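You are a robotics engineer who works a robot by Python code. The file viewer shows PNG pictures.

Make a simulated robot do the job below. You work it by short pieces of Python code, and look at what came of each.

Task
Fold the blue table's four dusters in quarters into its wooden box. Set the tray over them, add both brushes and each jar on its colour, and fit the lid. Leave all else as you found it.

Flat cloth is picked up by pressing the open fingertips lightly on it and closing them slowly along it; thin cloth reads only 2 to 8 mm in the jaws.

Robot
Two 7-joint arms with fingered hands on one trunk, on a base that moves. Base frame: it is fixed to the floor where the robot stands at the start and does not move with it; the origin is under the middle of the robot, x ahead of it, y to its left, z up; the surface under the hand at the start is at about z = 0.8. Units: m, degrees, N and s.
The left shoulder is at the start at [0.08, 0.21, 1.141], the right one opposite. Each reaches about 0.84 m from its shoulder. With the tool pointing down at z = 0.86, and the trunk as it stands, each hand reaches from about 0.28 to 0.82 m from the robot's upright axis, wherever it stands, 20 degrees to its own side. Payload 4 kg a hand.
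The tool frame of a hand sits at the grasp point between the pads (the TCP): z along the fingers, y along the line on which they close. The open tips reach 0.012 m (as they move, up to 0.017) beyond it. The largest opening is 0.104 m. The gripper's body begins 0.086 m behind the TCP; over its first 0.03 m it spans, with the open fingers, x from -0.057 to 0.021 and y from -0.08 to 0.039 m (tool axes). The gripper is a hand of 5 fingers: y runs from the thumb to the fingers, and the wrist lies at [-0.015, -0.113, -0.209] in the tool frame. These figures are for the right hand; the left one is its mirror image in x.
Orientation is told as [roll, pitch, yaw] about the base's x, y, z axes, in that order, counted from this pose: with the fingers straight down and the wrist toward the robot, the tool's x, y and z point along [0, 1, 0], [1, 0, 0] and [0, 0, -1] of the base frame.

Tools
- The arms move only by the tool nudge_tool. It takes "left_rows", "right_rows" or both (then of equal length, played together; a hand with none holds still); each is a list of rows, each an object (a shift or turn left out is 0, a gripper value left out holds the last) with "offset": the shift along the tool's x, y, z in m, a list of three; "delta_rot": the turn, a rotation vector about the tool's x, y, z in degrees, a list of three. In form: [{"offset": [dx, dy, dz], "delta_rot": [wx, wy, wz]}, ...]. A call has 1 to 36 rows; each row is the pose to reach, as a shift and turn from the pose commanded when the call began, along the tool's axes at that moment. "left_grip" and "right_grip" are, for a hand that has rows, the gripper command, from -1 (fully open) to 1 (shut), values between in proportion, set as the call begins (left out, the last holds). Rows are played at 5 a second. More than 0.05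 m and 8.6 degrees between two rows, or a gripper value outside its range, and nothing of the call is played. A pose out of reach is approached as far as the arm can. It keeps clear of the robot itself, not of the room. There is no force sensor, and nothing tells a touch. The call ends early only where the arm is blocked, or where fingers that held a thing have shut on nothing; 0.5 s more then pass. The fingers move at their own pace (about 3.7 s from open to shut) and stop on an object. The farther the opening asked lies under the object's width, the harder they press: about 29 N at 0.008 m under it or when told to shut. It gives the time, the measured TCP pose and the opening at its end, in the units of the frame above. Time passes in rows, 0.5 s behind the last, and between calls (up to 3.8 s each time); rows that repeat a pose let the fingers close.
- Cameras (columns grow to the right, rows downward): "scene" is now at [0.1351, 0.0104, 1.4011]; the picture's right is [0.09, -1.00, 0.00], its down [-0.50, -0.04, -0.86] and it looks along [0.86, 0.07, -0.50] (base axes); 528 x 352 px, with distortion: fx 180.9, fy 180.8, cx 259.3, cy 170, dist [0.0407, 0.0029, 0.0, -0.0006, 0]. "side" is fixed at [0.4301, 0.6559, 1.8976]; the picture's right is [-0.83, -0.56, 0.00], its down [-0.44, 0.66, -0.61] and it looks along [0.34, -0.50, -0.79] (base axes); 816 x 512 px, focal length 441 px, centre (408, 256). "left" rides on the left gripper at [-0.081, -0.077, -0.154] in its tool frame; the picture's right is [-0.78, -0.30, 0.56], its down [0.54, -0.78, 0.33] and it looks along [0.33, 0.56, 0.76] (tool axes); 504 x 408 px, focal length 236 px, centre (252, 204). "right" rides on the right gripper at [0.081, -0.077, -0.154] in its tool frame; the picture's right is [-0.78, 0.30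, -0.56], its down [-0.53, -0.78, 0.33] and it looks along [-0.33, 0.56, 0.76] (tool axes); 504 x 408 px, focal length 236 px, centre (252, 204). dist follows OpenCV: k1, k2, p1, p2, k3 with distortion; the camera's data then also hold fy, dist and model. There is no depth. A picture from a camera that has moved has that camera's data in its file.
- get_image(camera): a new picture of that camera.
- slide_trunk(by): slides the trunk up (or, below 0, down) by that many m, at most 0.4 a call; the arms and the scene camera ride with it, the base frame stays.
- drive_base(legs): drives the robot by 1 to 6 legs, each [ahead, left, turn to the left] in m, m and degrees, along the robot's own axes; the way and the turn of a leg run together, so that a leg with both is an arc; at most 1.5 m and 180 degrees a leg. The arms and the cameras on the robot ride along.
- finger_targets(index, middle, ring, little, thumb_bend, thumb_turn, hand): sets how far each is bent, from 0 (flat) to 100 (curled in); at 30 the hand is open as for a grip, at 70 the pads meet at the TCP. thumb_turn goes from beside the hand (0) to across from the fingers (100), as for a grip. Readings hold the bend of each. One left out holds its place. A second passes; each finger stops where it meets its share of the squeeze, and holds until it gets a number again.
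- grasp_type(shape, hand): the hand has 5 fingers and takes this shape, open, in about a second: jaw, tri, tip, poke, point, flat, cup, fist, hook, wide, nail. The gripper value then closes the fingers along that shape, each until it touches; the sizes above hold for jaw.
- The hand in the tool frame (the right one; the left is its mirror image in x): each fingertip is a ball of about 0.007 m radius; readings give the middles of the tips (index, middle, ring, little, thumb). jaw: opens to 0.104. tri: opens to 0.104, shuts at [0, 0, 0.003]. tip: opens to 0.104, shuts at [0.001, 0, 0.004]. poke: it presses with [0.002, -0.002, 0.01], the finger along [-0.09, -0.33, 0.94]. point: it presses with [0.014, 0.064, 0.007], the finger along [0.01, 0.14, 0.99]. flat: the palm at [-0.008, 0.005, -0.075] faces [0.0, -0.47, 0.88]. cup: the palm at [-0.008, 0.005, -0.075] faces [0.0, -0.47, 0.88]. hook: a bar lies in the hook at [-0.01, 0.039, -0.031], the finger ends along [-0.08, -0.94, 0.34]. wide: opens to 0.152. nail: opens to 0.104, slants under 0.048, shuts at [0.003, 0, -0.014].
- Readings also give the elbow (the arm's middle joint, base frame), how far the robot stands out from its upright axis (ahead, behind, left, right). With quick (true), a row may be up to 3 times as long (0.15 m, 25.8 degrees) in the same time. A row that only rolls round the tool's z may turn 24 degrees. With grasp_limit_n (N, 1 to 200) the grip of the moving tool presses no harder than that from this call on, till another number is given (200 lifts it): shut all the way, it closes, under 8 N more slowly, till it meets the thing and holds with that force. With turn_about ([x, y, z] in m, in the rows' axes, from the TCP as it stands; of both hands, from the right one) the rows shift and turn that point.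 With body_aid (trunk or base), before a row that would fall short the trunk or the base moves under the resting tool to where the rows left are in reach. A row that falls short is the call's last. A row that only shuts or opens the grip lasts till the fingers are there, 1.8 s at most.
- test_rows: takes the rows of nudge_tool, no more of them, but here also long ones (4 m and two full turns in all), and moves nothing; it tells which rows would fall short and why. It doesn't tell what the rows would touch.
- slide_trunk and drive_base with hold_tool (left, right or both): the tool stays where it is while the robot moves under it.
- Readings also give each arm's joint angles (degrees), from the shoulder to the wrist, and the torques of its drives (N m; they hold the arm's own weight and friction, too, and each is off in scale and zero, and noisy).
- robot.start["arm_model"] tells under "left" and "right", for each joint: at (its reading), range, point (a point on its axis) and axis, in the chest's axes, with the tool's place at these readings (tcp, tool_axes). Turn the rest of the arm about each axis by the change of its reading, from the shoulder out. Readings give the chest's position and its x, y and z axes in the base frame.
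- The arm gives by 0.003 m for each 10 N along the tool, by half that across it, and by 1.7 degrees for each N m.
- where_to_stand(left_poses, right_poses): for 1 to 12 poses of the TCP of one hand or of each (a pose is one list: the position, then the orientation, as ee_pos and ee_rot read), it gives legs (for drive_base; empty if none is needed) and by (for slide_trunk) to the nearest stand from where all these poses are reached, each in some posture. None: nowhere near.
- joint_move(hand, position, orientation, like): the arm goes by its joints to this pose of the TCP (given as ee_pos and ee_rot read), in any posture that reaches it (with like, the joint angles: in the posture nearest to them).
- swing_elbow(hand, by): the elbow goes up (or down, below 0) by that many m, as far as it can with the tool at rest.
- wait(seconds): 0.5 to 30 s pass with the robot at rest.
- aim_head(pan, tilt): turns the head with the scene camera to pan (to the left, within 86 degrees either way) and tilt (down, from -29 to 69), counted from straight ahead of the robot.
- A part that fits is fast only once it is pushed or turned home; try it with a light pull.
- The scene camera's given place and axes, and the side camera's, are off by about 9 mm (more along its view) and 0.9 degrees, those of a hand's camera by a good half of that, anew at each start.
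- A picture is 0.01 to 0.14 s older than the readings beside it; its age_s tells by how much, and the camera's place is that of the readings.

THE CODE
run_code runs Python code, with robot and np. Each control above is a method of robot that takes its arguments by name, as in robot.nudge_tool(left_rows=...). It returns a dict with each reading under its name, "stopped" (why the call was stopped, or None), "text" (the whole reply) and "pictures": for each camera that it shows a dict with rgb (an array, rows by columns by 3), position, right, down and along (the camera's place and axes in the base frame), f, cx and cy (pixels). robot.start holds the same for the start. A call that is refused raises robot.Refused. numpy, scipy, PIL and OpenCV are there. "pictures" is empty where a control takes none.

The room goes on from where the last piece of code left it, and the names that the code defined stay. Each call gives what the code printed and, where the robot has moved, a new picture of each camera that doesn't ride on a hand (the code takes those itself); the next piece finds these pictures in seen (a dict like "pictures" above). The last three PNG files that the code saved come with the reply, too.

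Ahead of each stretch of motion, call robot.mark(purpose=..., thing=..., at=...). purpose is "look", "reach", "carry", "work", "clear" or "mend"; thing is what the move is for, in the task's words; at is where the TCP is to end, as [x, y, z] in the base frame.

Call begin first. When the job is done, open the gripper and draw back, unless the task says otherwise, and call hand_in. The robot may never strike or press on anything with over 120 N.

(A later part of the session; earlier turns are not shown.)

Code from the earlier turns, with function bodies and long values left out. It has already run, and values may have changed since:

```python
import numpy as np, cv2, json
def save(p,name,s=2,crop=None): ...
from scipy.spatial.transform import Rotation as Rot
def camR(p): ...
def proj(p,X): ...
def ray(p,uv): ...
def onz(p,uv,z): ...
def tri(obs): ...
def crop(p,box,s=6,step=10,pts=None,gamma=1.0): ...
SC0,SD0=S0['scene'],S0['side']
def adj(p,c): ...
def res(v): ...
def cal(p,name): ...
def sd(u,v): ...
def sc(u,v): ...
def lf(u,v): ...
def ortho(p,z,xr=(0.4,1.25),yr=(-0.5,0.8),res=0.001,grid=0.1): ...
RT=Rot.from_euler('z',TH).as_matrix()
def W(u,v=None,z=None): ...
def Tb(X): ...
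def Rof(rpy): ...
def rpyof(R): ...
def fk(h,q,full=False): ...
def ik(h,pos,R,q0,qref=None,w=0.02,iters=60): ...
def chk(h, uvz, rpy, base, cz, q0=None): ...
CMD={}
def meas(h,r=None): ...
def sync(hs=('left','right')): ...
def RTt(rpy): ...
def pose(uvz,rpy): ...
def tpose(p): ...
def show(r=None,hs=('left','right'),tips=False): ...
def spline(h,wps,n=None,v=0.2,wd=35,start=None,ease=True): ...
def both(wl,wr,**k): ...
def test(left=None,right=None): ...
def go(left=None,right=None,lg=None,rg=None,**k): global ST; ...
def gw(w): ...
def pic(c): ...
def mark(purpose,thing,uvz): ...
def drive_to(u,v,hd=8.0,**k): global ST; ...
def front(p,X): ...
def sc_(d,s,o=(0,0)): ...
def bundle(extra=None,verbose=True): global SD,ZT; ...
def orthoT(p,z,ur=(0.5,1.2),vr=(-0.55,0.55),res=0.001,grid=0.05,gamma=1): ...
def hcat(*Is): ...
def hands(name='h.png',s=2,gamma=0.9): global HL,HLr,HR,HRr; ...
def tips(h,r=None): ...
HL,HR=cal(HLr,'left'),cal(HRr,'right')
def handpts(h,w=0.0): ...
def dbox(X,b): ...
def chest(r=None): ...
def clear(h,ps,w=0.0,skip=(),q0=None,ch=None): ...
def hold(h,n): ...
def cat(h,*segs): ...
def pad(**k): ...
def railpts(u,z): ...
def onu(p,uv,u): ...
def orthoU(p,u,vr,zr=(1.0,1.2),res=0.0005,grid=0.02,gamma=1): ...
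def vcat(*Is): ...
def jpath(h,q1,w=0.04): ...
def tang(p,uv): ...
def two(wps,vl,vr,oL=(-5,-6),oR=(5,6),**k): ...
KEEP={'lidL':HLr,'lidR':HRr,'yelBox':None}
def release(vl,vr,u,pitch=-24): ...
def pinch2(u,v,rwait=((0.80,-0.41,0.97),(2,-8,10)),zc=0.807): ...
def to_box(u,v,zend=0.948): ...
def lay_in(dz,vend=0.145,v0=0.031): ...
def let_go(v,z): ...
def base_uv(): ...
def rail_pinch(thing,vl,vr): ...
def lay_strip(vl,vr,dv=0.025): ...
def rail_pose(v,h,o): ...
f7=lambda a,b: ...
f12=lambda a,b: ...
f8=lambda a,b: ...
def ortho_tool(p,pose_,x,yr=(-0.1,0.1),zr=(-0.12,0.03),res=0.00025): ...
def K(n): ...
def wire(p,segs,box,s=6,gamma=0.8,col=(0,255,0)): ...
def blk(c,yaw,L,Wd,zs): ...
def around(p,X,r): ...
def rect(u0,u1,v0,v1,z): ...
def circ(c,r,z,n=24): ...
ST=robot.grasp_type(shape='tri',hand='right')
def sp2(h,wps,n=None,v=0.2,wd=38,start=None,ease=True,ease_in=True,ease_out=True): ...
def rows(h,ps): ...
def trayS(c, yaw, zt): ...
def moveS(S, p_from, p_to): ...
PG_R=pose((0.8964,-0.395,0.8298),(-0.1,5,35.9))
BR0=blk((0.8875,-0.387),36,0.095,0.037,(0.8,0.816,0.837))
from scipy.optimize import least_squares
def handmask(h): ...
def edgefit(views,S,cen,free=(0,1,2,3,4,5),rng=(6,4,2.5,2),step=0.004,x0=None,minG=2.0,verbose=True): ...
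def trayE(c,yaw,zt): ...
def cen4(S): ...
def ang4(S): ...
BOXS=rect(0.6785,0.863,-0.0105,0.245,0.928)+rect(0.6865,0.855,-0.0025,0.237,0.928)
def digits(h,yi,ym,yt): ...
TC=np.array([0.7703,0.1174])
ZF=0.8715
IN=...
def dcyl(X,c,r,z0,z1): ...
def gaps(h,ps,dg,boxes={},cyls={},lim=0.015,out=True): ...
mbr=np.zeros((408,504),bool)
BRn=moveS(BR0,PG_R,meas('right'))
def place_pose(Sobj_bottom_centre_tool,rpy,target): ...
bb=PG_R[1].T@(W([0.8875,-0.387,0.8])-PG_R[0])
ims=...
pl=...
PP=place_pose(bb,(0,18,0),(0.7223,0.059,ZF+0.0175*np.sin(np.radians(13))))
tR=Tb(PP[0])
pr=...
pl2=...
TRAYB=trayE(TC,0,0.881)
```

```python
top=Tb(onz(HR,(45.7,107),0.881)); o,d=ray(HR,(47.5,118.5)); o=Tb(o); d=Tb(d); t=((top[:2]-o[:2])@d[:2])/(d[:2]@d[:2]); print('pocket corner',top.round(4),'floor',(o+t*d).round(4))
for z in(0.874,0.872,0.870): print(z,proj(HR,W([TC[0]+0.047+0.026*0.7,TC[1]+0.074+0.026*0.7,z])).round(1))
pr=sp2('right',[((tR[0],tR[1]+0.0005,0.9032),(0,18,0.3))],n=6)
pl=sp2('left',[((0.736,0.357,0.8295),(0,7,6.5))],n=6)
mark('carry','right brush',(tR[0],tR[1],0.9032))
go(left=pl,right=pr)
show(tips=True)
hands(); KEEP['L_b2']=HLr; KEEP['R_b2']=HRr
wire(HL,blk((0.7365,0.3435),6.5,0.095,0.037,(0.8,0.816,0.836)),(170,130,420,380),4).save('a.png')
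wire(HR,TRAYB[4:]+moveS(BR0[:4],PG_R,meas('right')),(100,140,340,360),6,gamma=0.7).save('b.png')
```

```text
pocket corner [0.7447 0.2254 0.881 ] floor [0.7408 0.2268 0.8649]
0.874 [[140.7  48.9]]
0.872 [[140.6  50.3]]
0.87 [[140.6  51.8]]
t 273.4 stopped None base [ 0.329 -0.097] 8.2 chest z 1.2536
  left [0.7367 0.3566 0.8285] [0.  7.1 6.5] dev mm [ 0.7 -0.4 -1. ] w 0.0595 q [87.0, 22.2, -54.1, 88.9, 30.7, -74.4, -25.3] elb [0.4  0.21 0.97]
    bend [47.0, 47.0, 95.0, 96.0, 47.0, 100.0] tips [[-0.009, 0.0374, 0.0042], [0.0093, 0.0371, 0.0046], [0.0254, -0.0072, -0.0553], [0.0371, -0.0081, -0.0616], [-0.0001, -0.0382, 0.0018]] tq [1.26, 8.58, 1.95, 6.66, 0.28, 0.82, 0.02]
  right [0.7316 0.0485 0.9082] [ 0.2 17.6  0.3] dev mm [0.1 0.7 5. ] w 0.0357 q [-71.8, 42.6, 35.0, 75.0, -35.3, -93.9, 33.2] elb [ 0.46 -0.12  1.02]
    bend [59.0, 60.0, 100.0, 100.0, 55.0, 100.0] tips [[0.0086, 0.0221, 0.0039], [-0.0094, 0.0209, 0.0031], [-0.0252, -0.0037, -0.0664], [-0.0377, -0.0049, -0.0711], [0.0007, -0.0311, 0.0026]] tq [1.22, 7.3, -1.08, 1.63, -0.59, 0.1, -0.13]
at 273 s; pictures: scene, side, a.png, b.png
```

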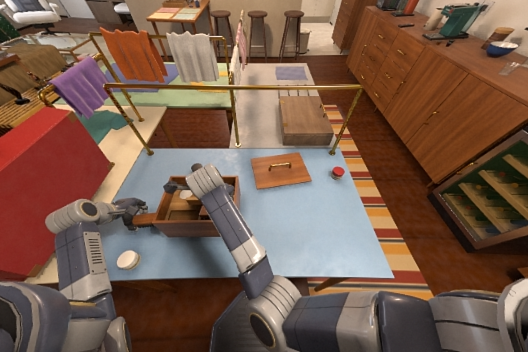

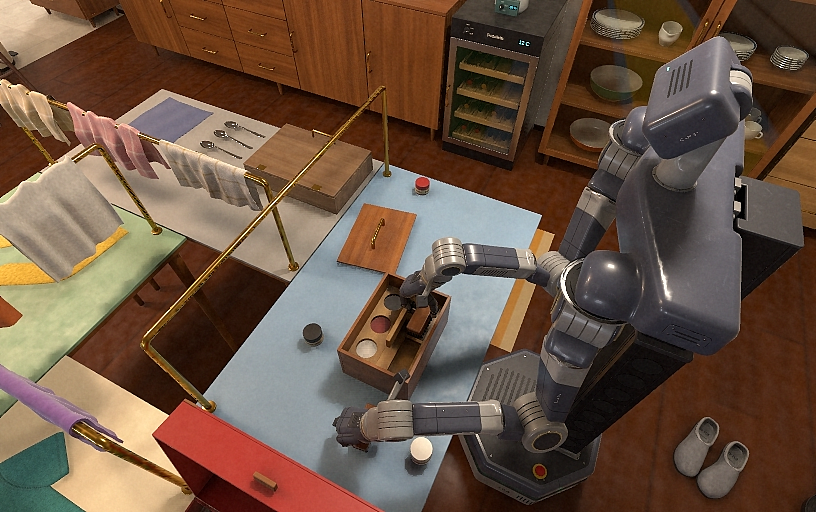

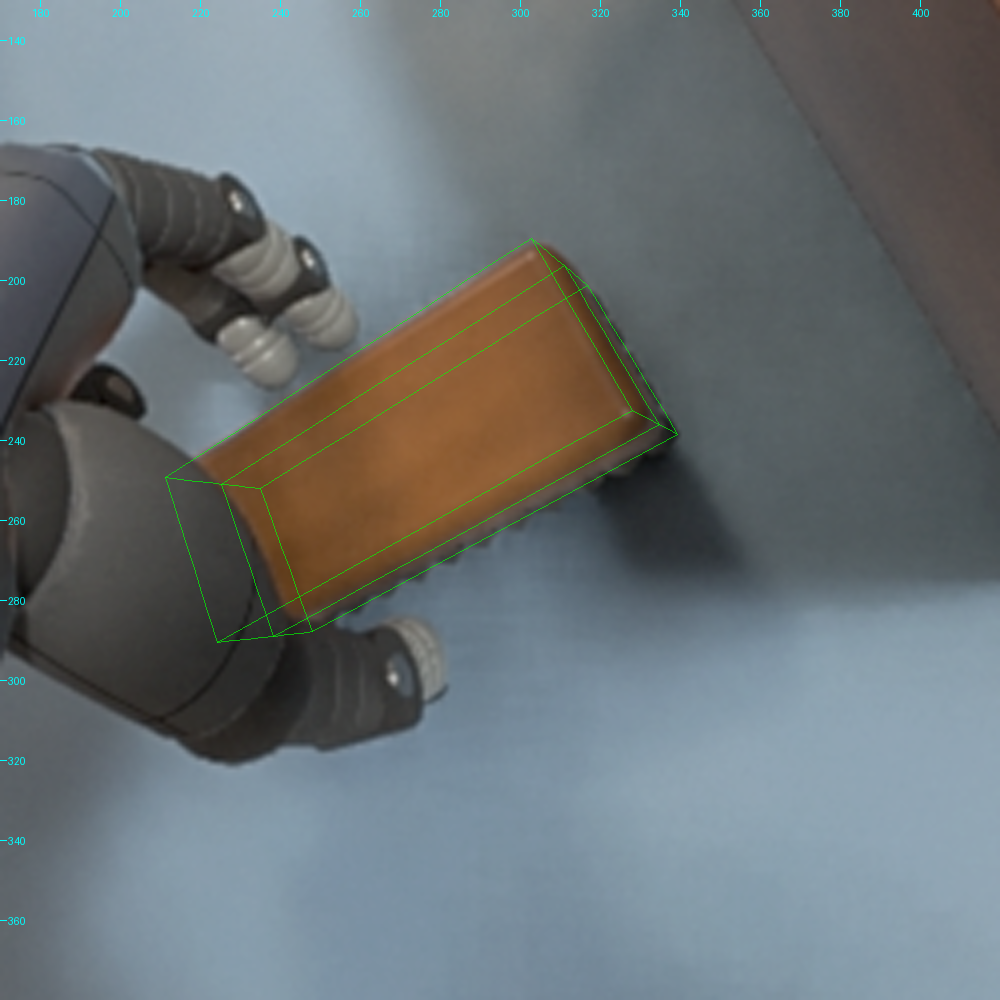

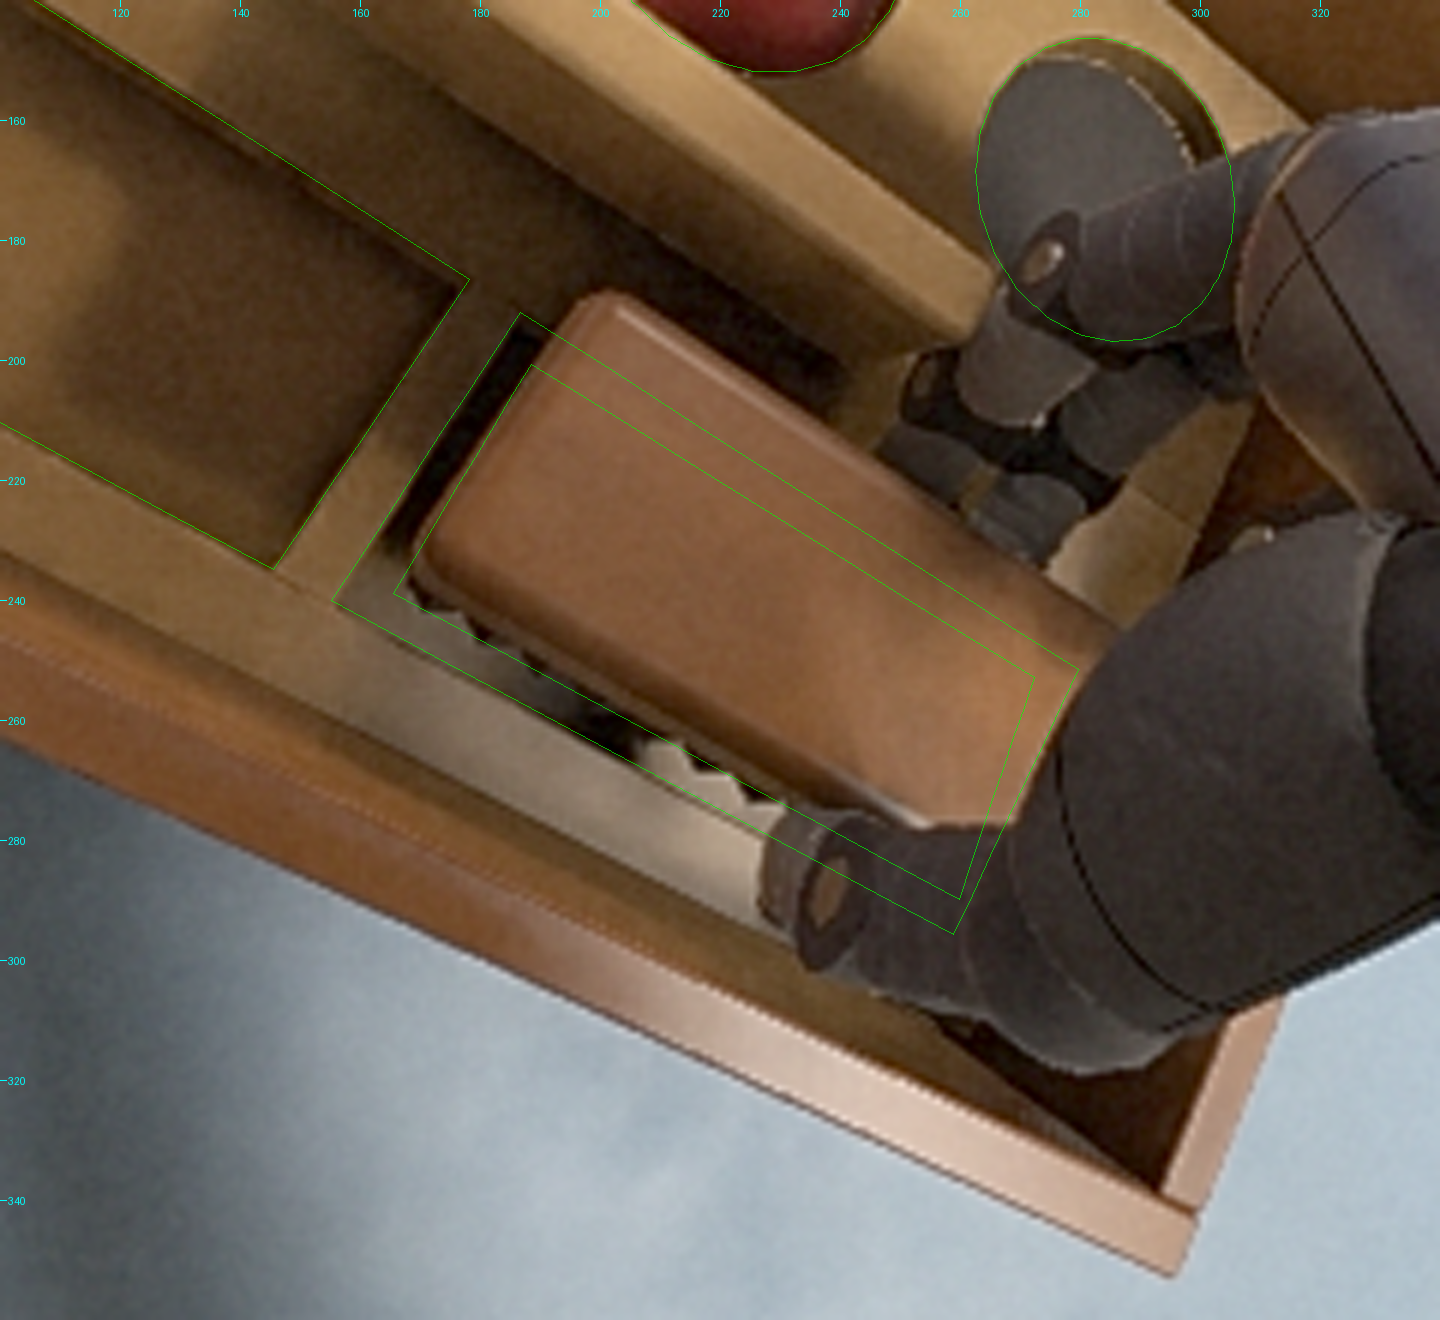

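```python
p1=cal(KEEP['R_b1'],'right'); p2=HR
hcat(crop(p1,(155,175,305,305),6,20,gamma=0.6),crop(p2,(155,175,305,305),6,20,gamma=0.6)).save('a.png')
p3=cal(KEEP['R_t3'],'right')
def onv(p,uv,v):
    o,d=ray(p,uv); o=Tb(o); d=Tb(d); return o+d*(v-o[1])/d[1]
A=Tb(onz(p3,(50,37.2),0.881)); print(A.round(4), onv(p3,(53,45.5),A[1]).round(4))
crop(p3,(10,20,110,70),12,10,gamma=0.7).save('b.png')
SD=cal(seen['side'],'side'); SC=cal(seen['scene'],'scene')
hcat(wire(SD,TRAYB[-8:-4]+TRAYB[-4:],around(SD,(0.73,0.07,0.89),30),14,0.6),wire(SC,TRAYB[-8:],around(SC,(0.73,0.07,0.89),30),14,0.6)).save('c.png')
```

```text
[0.721  0.1125 0.881 ] [0.7217 0.1125 0.8707]
at 273 s; pictures: a.png, b.png, c.png
```

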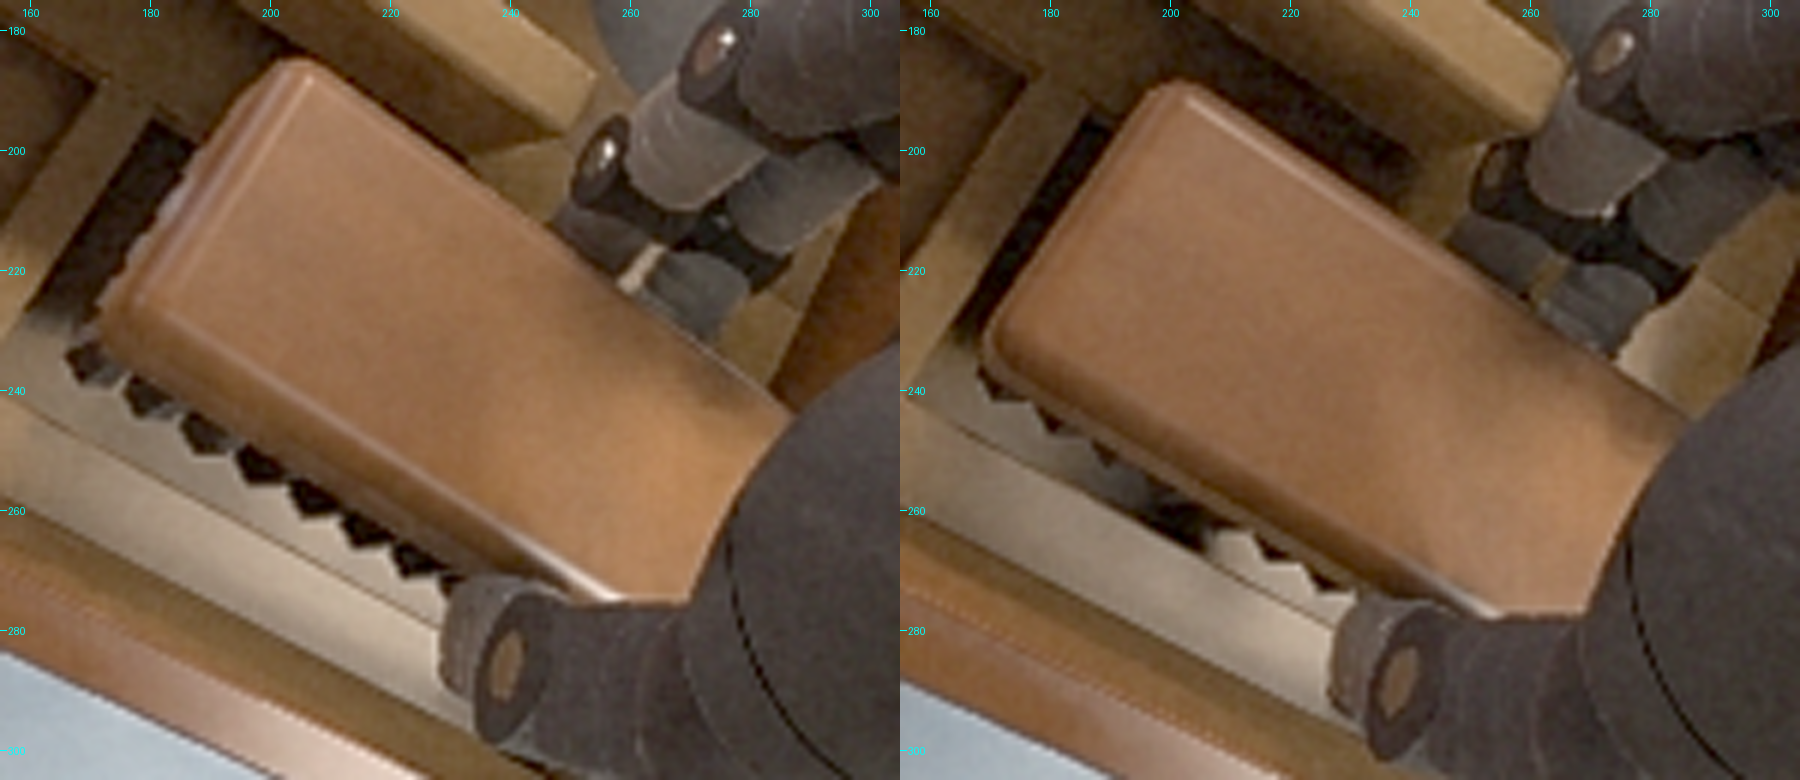

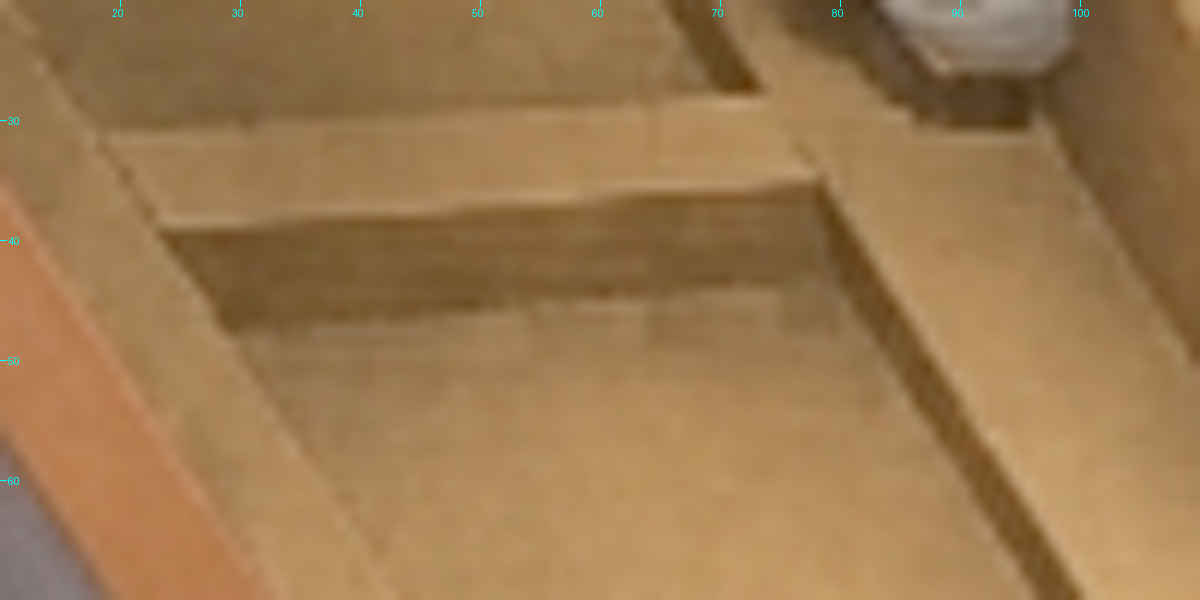

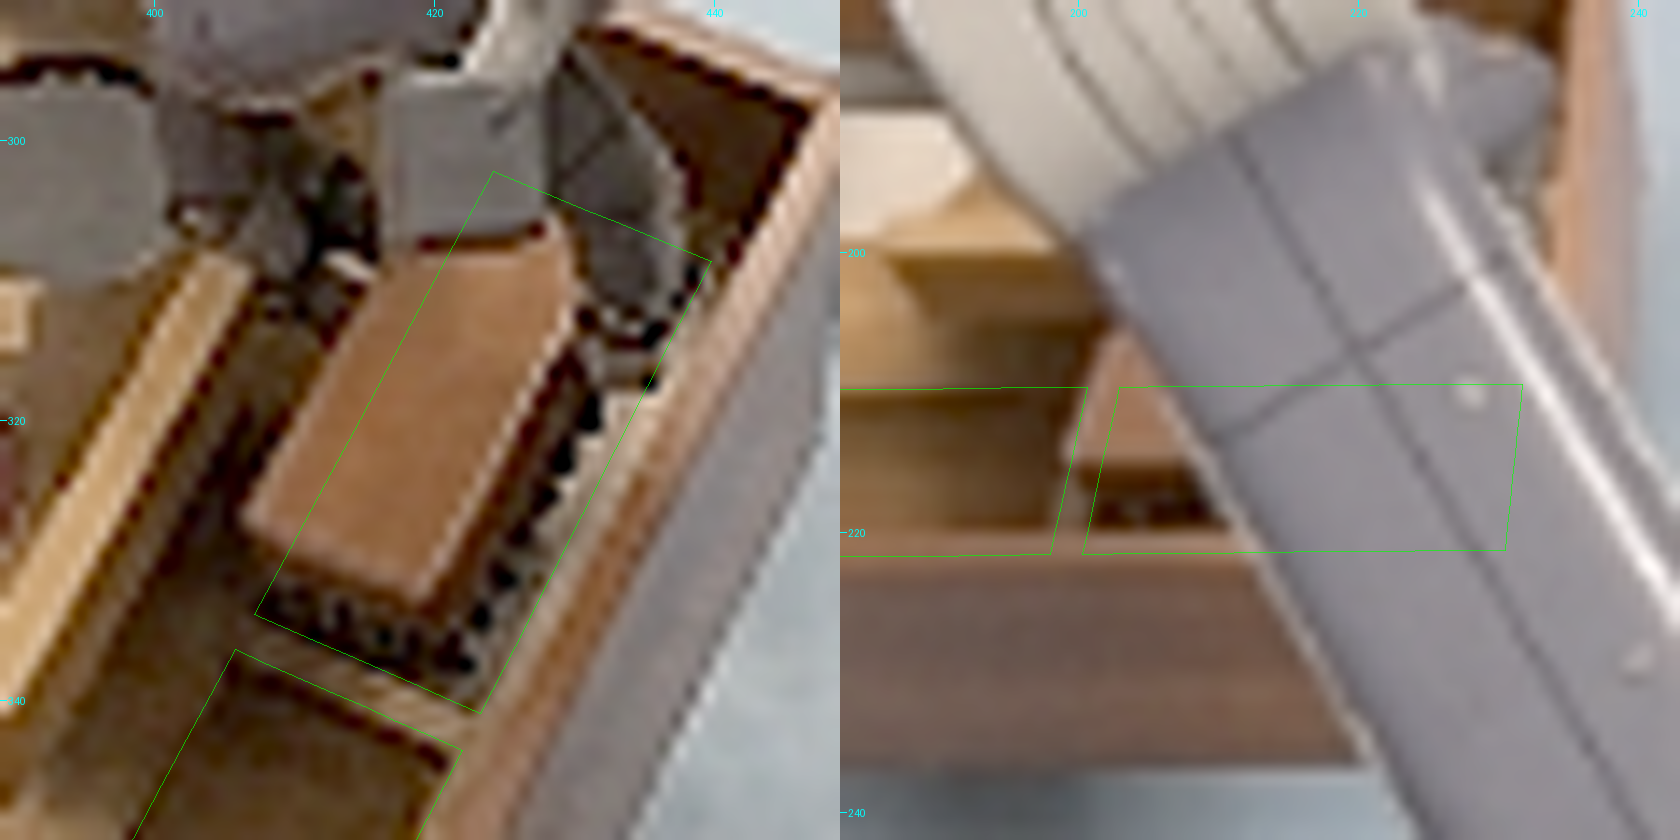

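```python
P1=pose((0.7317,0.0461,0.9246),(0,17.9,0.2)); P2=meas('right')
# brush frame in tool at pick
Rb=PG_R[1].T@RT@Rot.from_euler('z',36,degrees=True).as_matrix()   # columns: far, inboard(+v at yaw0), up
def tool_on_h(p,P,uv,h):
    o,d=ray(p,uv); o=P[1].T@(o-P[0]); d=P[1].T@d; n=Rb[:,2]; return o+d*((bb+n*h-o)@n)/(d@n)
f1=[((171,239),0),((179.5,244.5),0),((189.5,250.7),0),((216,266.5),0),((224,271.5),0),((206,187),0.035),((180,227),0.035)]
f2=[(171,241.5),(181,247.5),(190,252.5),(217,268.5),(226,273),(202,190.5),(172.5,231)]
Xt=np.array([tool_on_h(p1,P1,uv,h) for uv,h in f1]); print(((Xt-bb)@Rb).round(4))
pin=np.array([0,-0.002,0.0036])
def tr(X,x): return Rot.from_rotvec(np.radians(x[3:])).apply(X-pin)+pin+x[:3]/1000
def res(x): return np.r_[(proj(HR,tr(Xt,x)@P2[1].T+P2[0])-np.array(f2)).ravel(),(x[:3]-[-0.7,-2.7,-0.7])*1.0]
s=least_squares(res,np.zeros(6)); print(s.x.round(1),s.fun.round(1))
XB=s.x
cor=np.array([bb+Rb@[b,a,0] for a in(-0.0475,0.0475) for b in(-0.018,0.018)])
print('before',Tb(cor@P1[1].T+P1[0]).round(4)); print('now',Tb(tr(cor,XB)@P2[1].T+P2[0]).round(4))
top=np.array([bb+Rb@[b,a,0.036] for a,b in((-0.0475,-0.018),(-0.0475,0.018),(0.0475,0.018),(0.0475,-0.018))]); T_=Tb(tr(top,XB)@P2[1].T+P2[0]); B_=Tb(tr(cor[[0,1,3,2]],XB)@P2[1].T+P2[0])
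S_=[(T_[i],T_[(i+1)%4]) for i in range(4)]+[(B_[i],B_[(i+1)%4]) for i in range(4)]
hcat(wire(SD,S_,around(SD,(0.73,0.07,0.89),30),14,0.6),wire(HR,S_,(155,175,305,305),6,0.6)).save('a.png')
```

```text
[[-0.0165  0.0438  0.    ]
 [-0.0171  0.0359  0.    ]
 [-0.0176  0.0265  0.    ]
 [-0.0187  0.0002 -0.    ]
 [-0.0192 -0.0082  0.    ]
 [ 0.0202  0.0459  0.035 ]
 [-0.0152  0.0477  0.035 ]]
[ 0.7 -3.  -0.6 -4.5 -6.1  1.1] [ 1.   0.  -0.6 -0.7  0.3  0.3  0.2 -0.1 -0.6  0.4 -0.7  0.2  1.2  0.2
  1.4 -0.3  0.1]
before [[0.7052 0.0102 0.9001]
 [0.7403 0.0104 0.892 ]
 [0.7048 0.1052 0.9002]
 [0.7399 0.1054 0.8922]]
now [[0.7048 0.0108 0.8871]
 [0.7404 0.0108 0.8821]
 [0.7034 0.1053 0.8774]
 [0.739  0.1053 0.8724]]
at 273 s; pictures: a.png
```

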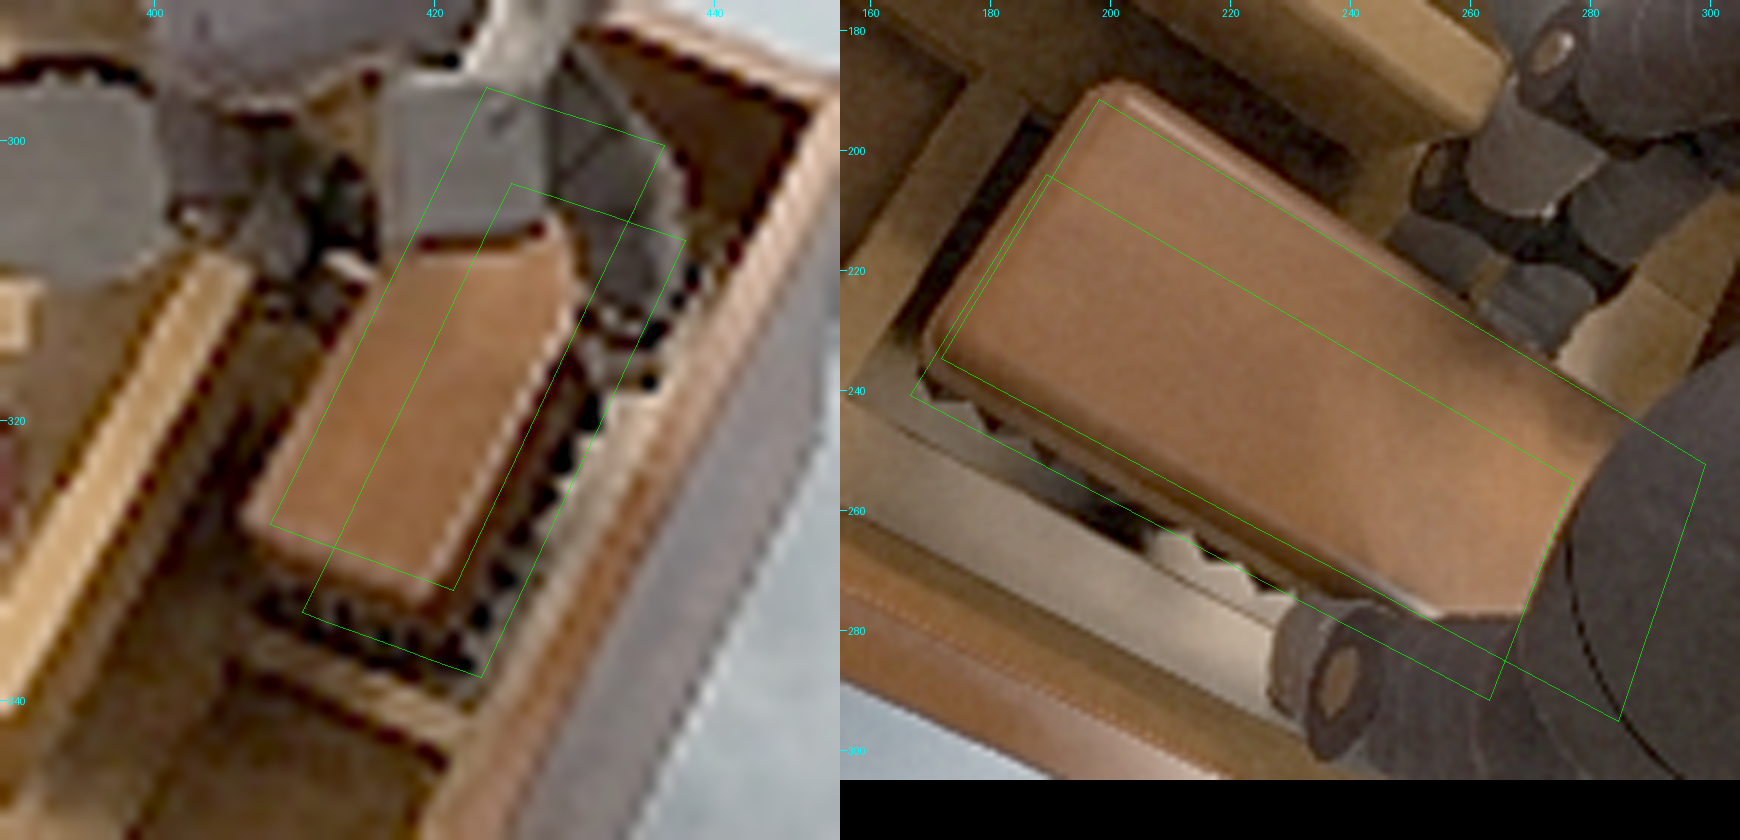

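```python
corT=tr(cor,XB); bbR=corT.mean(0)
for roll,yaw in((6.5,2.0),):
    PPn=place_pose(bbR,(roll,17.5,yaw),(0.7220,0.0617,0.8712+0.0025))
    print(Tb(PPn[0]).round(4),Tb(corT@PPn[1].T+PPn[0]).round(4),gaps('right',PPn,(0.023,0.022,-0.030)),'|',gaps('right',PPn,(0.031,0.031,-0.031)))
for roll,yaw in((6.5,0.0),(6.5,3.0),(6.5,4.0)):
    Q=place_pose(bbR,(roll,17.5,yaw),(0.7220,0.0617,0.8712+0.0025))
    print(roll,yaw,Tb(Q[0]).round(4),Tb(corT@Q[1].T+Q[0]).round(4).tolist(),gaps('right',Q,(0.023,0.022,-0.030)))
print('now',gaps('right',P2,(0.022,0.021,-0.031)))
```

```text
[0.7317 0.0492 0.901 ] [[0.7047 0.014  0.8761]
 [0.7404 0.0144 0.8711]
 [0.7036 0.109  0.8763]
 [0.7393 0.1094 0.8713]] near 4.0(thumb), rightW 2.1(little), fin 1.4(index), traytop 1.3(middle) | near 3.3(thumb), rightW 2.1(little), fin 0.9(index), traytop -1.4(middle)
6.5 0.0 [0.7312 0.0488 0.901 ] [[0.7031, 0.0146, 0.8761], [0.7387, 0.0138, 0.8711], [0.7053, 0.1096, 0.8763], [0.7409, 0.1088, 0.8713]] near 3.5(thumb), rightW 1.6(little), fin 2.8(index), traytop 1.3(middle)
6.5 3.0 [0.7319 0.0493 0.901 ] [[0.7056, 0.0137, 0.8761], [0.7412, 0.0147, 0.8711], [0.7028, 0.1087, 0.8763], [0.7384, 0.1097, 0.8713]] near 4.3(thumb), rightW 2.4(little), fin 0.5(index), traytop 1.3(middle)
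6.5 4.0 [0.7321 0.0495 0.901 ] [[0.7064, 0.0134, 0.8761], [0.742, 0.0151, 0.8711], [0.702, 0.1083, 0.8763], [0.7376, 0.11, 0.8713]] near 4.6(thumb), rightW 2.8(little), fin -0.4(index), traytop 1.3(middle)
now near 4.2(thumb), rightW 14.4(little), fin 1.0(index), traytop 9.5(index)
at 273 s; pictures: none, as the robot has not moved
```

```python
rpyM=(4.0,17.5,0.8)
Q=place_pose(bbR,rpyM,(0.7220,0.0614,0.8712+0.0025+0.0015)); tQ=Tb(Q[0])
print(tQ.round(4),Tb(corT@Q[1].T+Q[0]).round(4).tolist(),gaps('right',Q,(0.023,0.022,-0.030)))
pr=[pose((0.7315,0.048,0.909),(0.8,17.8,0.4)),pose((0.7315,0.0492,0.9125),(2.4,17.6,0.6)),pose((tQ[0],tQ[1],0.9125),rpyM),pose((tQ[0],tQ[1],0.909),rpyM),pose((tQ[0],tQ[1],0.9055),rpyM),pose(tQ,rpyM)]
mark('mend','right brush',tuple(tQ))
go(left=hold('left',6),right=pr,lg=1,grasp_limit_n=15)
show(tips=True)
hands(); KEEP['L_b3']=HLr; KEEP['R_b3']=HRr
wire(HL,blk((0.735,0.3435),6.5,0.095,0.037,(0.8,0.816,0.836)),(170,130,420,380),4).save('a.png')
P3=meas('right'); B_=Tb(corT[[0,1,3,2]]@P3[1].T+P3[0]); print(B_.round(4))
wire(HR,TRAYB[4:]+[(B_[i],B_[(i+1)%4]) for i in range(4)],(100,140,340,360),6,gamma=0.7).save('b.png')
```

```text
[0.7315 0.0499 0.903 ] [[0.7043, 0.014, 0.8796], [0.74, 0.0139, 0.8745], [0.704, 0.1089, 0.8759], [0.7397, 0.1088, 0.8708]] near 3.9(thumb), rightW 6.6(little), fin 0.5(index), traytop 3.7(middle)
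t 275.2 stopped None base [ 0.329 -0.097] 8.2 chest z 1.2536
  left [0.7369 0.3565 0.829 ] [0.  7.  6.5] dev mm [ 0.9 -0.5 -0.5] w 0.0353 q [87.2, 22.0, -54.0, 89.2, 30.7, -74.6, -25.4] elb [0.4  0.21 0.97]
    bend [56.0, 56.0, 98.0, 99.0, 55.0, 100.0] tips [[-0.0094, 0.0237, 0.0043], [0.0089, 0.0246, 0.003], [0.0248, -0.007, -0.0605], [0.0363, -0.0079, -0.0652], [0.0003, -0.027, 0.0031]] tq [1.81, 7.96, 2.11, 6.61, 0.29, 0.68, 0.0]
  right [0.7315 0.0492 0.9039] [ 3.9 17.6  1. ] dev mm [-0.1 -0.8  0.9] w 0.0339 q [-72.3, 40.6, 36.4, 77.6, -32.2, -92.2, 33.6] elb [ 0.45 -0.13  1.01]
    bend [58.0, 57.0, 100.0, 100.0, 55.0, 100.0] tips [[0.0086, 0.0231, 0.0043], [-0.0088, 0.0227, 0.0042], [-0.0252, -0.0037, -0.0664], [-0.0377, -0.0049, -0.0711], [-0.0015, -0.0298, 0.0031]] tq [0.37, 11.06, -2.62, 3.89, -0.25, 0.37, -0.08]
[[0.7044 0.0131 0.8806]
 [0.74   0.0131 0.8755]
 [0.7393 0.1081 0.8716]
 [0.7037 0.108  0.8767]]
at 275 s; pictures: scene, side, a.png, b.png
```

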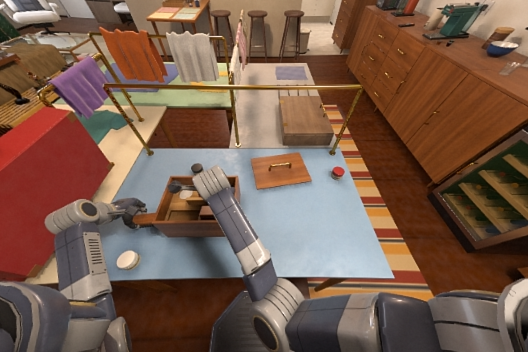

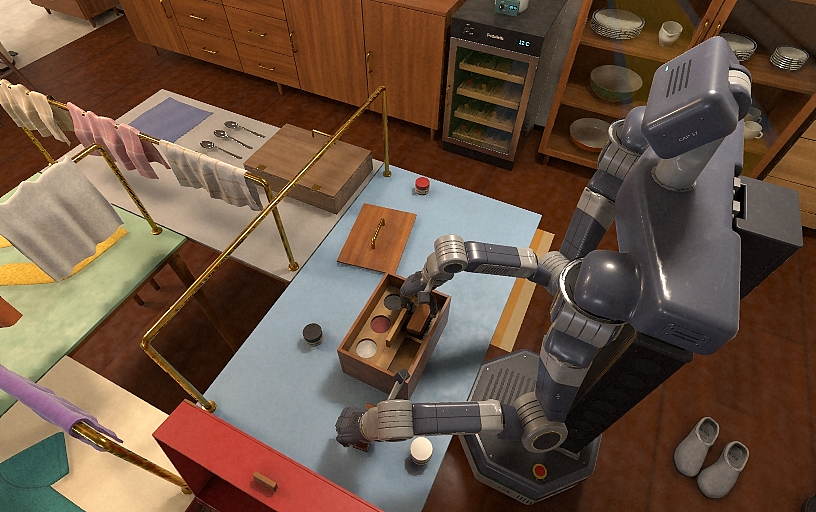

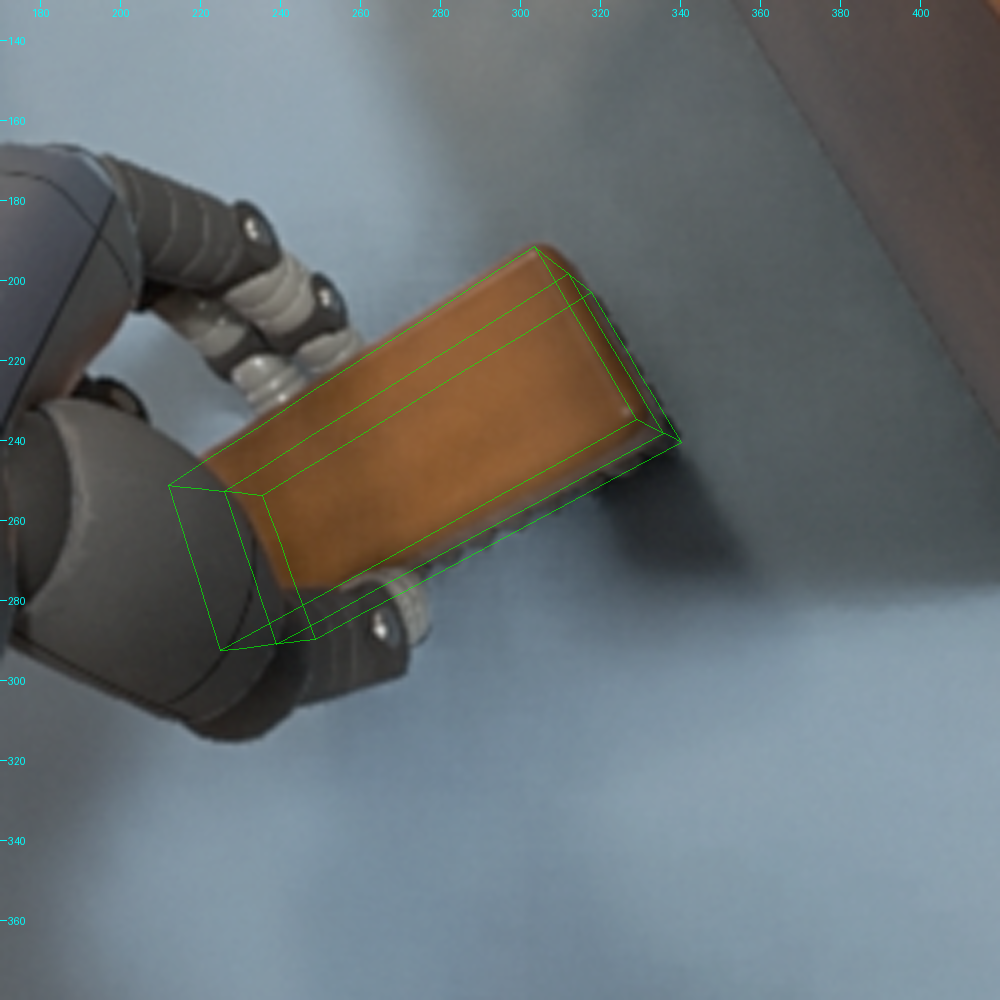

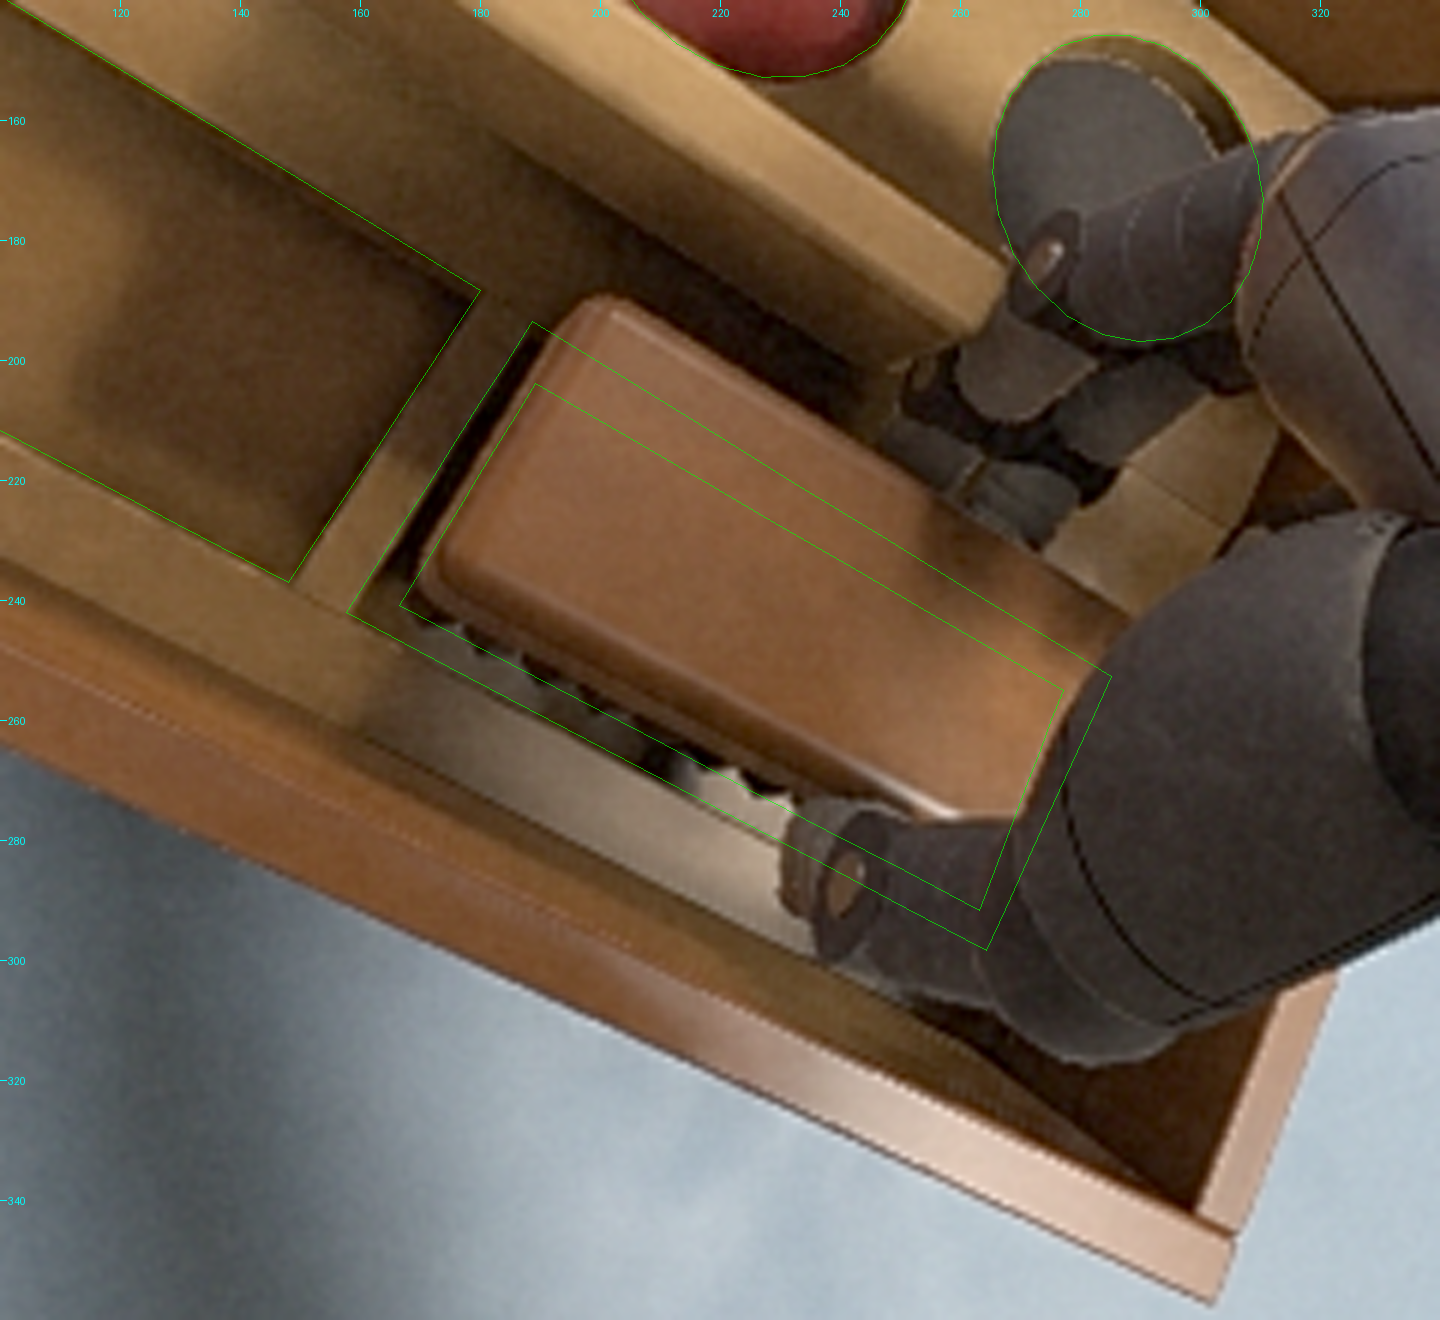

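```python
PG_LB=meas('left'); BL0=blk((0.7362,0.3433),6.5,0.095,0.037,(0.8,0.816,0.836))
HOLE={'black':np.array([TC[0]+0.047,TC[1]-0.074]),'red':np.array([TC[0]+0.047,TC[1]]),'white':np.array([TC[0]+0.047,TC[1]+0.074])}
BRB={'brR':((0.703,0.012,0.87),(0.742,0.11,0.908)),'brL':((0.703,0.125,0.87),(0.742,0.223,0.908))}
def jarpose(c,z0,rpy,hg=0.029,ypin=-0.0005):
    R=RTt(rpy); return (W([c[0],c[1],z0+hg])-R@np.array([0,ypin,0.0035]),R)
def score(h,name,rpy,others):
    P=jarpose(HOLE[name],ZF,rpy); cy={o:(HOLE[o],0.0235,0.87,0.9095) for o in others}
    up=[(P[0]+[0,0,dz],P[1]) for dz in(0,0.008,0.016,0.025,0.035)]
    b=gaps(h,up,(0.0325,0.0325,-0.035),BRB,cy,out=False); b.pop('table')
    k=min(b,key=lambda n:b[n][0]); return b[k][0],k,b[k][1]
for h,name,others in(('right','red',[]),('left','white',['red']),('right','white',['red']),('left','black',['red']),('right','black',['red'])):
    print(h,name)
    for yaw in range(-105,106,15):
        best=max(((score(h,name,(r_,p_,yaw),others),r_,p_) for r_ in(-25,-12,0,12,25) for p_ in(-12,-6,0,6,12)),key=lambda t:t[0][0])
        s0=score(h,name,(0,0,yaw),others)
        print('   yaw',yaw,'upright %.1f %s/%s'%(s0[0]*1000,s0[1],s0[2]),'| best %.1f %s/%s roll %d pitch %d'%(best[0][0]*1000,best[0][1],best[0][2],best[1],best[2]))
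```

```text
right red
   yaw -105 upright 11.7 traytop/index | best 11.7 traytop/index roll 0 pitch 0
   yaw -90 upright 11.7 traytop/index | best 11.7 traytop/index roll 0 pitch 0
   yaw -75 upright 9.2 far/index | best 9.8 traytop/middle roll 12 pitch 0
   yaw -60 upright 0.5 far/index | best 5.7 fin/thumb roll 12 pitch -6
   yaw -45 upright -6.4 far/index | best -0.0 far/index roll 25 pitch 6
   yaw -30 upright -9.5 far/index | best -7.2 far/index roll 25 pitch 6
   yaw -15 upright -11.4 far/middle | best -10.0 fin/thumb roll -25 pitch -12
   yaw 0 upright -10.8 far/middle | best -10.8 far/middle roll 0 pitch -6
   yaw 15 upright -11.2 far/middle | best -10.6 far/middle roll 25 pitch 0
   yaw 30 upright -10.8 far/middle | best -8.6 fin/thumb roll -12 pitch -12
   yaw 45 upright -10.8 far/middle | best -3.5 far/middle roll -25 pitch 0
   yaw 60 upright -3.3 far/middle | best 4.4 far/middle roll -25 pitch 6
   yaw 75 upright 6.9 far/ring | best 9.8 traytop/index roll -12 pitch 0
   yaw 90 upright 9.1 far/ring | best 9.8 traytop/index roll -12 pitch 0
   yaw 105 upright 11.7 traytop/index | best 11.7 traytop/index roll 0 pitch 0
left white
   yaw -105 upright -4.3 leftW/thumb | best -2.4 red/middle roll 25 pitch 12
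   yaw -90 upright -5.7 leftW/thumb | best -3.0 leftW/thumb roll 0 pitch 6
   yaw -75 upright -4.3 leftW/thumb | best -0.6 leftW/thumb roll 12 pitch 6
   yaw -60 upright -3.3 far/middle | best 3.1 leftW/thumb roll 25 pitch -6
   yaw -45 upright -10.8 far/middle | best -0.9 far/middle roll 25 pitch -12
   yaw -30 upright -10.8 far/middle | best -6.5 far/middle roll 25 pitch -12
   yaw -15 upright -11.2 far/middle | best -9.5 far/middle roll 25 pitch -12
   yaw 0 upright -10.8 far/middle | best -9.9 far/middle roll 25 pitch -12
   yaw 15 upright -11.4 far/middle | best -7.5 far/middle roll -12 pitch -12
   yaw 30 upright -9.5 far/index | best -3.7 fin/thumb roll -12 pitch -12
   yaw 45 upright -6.4 far/index | best -1.5 far/index roll 0 pitch -12
   yaw 60 upright -8.7 leftW/middle | best -0.6 leftW/middle roll 12 pitch -12
   yaw 75 upright -11.3 leftW/middle | best -3.1 red/thumb roll 25 pitch -12
   yaw 90 upright -10.6 leftW/middle | best -3.2 leftW/middle roll 25 pitch -12
   yaw 105 upright -6.7 leftW/middle | best 0.0 leftW/middle roll 0 pitch -12
right white
   yaw -105 upright -4.3 leftW/thumb | best -0.1 leftW/thumb roll 12 pitch 12
   yaw -90 upright -5.7 leftW/thumb | best -3.0 leftW/thumb roll 0 pitch 6
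   yaw -75 upright -4.3 leftW/thumb | best -2.6 leftW/thumb roll -12 pitch 6
   yaw -60 upright -0.1 leftW/thumb | best 1.8 leftW/thumb roll 25 pitch -12
   yaw -45 upright -6.4 far/index | best 2.2 far/index roll 25 pitch -12
   yaw -30 upright -9.5 far/index | best -1.5 far/index roll 25 pitch -12
   yaw -15 upright -11.4 far/middle | best -7.5 far/middle roll 12 pitch -12
   yaw 0 upright -10.8 far/middle | best -9.9 far/middle roll -25 pitch -12
   yaw 15 upright -11.2 far/middle | best -9.5 far/middle roll -25 pitch -12
   yaw 30 upright -10.8 far/middle | best -6.5 far/middle roll -25 pitch -12
   yaw 45 upright -10.8 far/middle | best -4.9 far/middle roll -12 pitch -6
   yaw 60 upright -3.3 far/middle | best 1.4 far/middle roll 0 pitch -12
   yaw 75 upright -6.7 leftW/middle | best 0.0 leftW/middle roll 0 pitch -12
   yaw 90 upright -10.6 leftW/middle | best -3.2 leftW/middle roll -25 pitch -12
   yaw 105 upright -11.3 leftW/middle | best -3.1 red/thumb roll -25 pitch -12
left black
   yaw -105 upright -11.0 rightW/middle | best -3.1 rightW/middle roll 12 pitch -12
   yaw -90 upright -10.3 rightW/middle | best -2.9 rightW/middle roll 25 pitch -12
   yaw -75 upright -6.5 rightW/middle | best 0.3 rightW/middle roll 0 pitch -12
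   yaw -60 upright -3.3 far/middle | best 1.4 far/middle roll 0 pitch -12
   yaw -45 upright -10.8 far/middle | best -4.9 far/middle roll 12 pitch -6
   yaw -30 upright -10.8 far/middle | best -6.5 far/middle roll 25 pitch -12
   yaw -15 upright -11.2 far/middle | best -9.5 far/middle roll 25 pitch -12
   yaw 0 upright -10.8 far/middle | best -9.9 far/middle roll 25 pitch -12
   yaw 15 upright -11.4 far/middle | best -7.5 far/middle roll -12 pitch -12
   yaw 30 upright -9.5 far/index | best -1.5 far/index roll -25 pitch -12
   yaw 45 upright -6.4 far/index | best 2.2 far/index roll -25 pitch -12
   yaw 60 upright 0.2 rightW/thumb | best 2.1 rightW/thumb roll -25 pitch -12
   yaw 75 upright -4.0 rightW/thumb | best -2.3 rightW/thumb roll 12 pitch 6
   yaw 90 upright -5.4 rightW/thumb | best -2.7 rightW/thumb roll 0 pitch 6
   yaw 105 upright -4.0 rightW/thumb | best 0.2 rightW/thumb roll -12 pitch 12
right black
   yaw -105 upright -6.5 rightW/middle | best 0.3 rightW/middle roll 0 pitch -12
   yaw -90 upright -10.3 rightW/middle | best -2.9 rightW/middle roll -25 pitch -12
   yaw -75 upright -11.0 rightW/middle | best -3.1 rightW/middle roll -12 pitch -12
   yaw -60 upright -8.4 rightW/middle | best -0.3 rightW/middle roll -12 pitch -12
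   yaw -45 upright -6.4 far/index | best -1.5 far/index roll 0 pitch -12
   yaw -30 upright -9.5 far/index | best -3.7 fin/thumb roll 12 pitch -12
   yaw -15 upright -11.4 far/middle | best -7.5 far/middle roll 12 pitch -12
   yaw 0 upright -10.8 far/middle | best -9.9 far/middle roll -25 pitch -12
   yaw 15 upright -11.2 far/middle | best -9.5 far/middle roll -25 pitch -12
   yaw 30 upright -10.8 far/middle | best -6.5 far/middle roll -25 pitch -12
   yaw 45 upright -10.8 far/middle | best -0.9 far/middle roll -25 pitch -12
   yaw 60 upright -3.3 far/middle | best 3.4 rightW/thumb roll -25 pitch -6
   yaw 75 upright -4.0 rightW/thumb | best -0.3 rightW/thumb roll -12 pitch 6
   yaw 90 upright -5.4 rightW/thumb | best -2.7 rightW/thumb roll 0 pitch 6
   yaw 105 upright -4.0 rightW/thumb | best -2.3 rightW/thumb roll -12 pitch 6
at 275 s; pictures: none, as the robot has not moved
```

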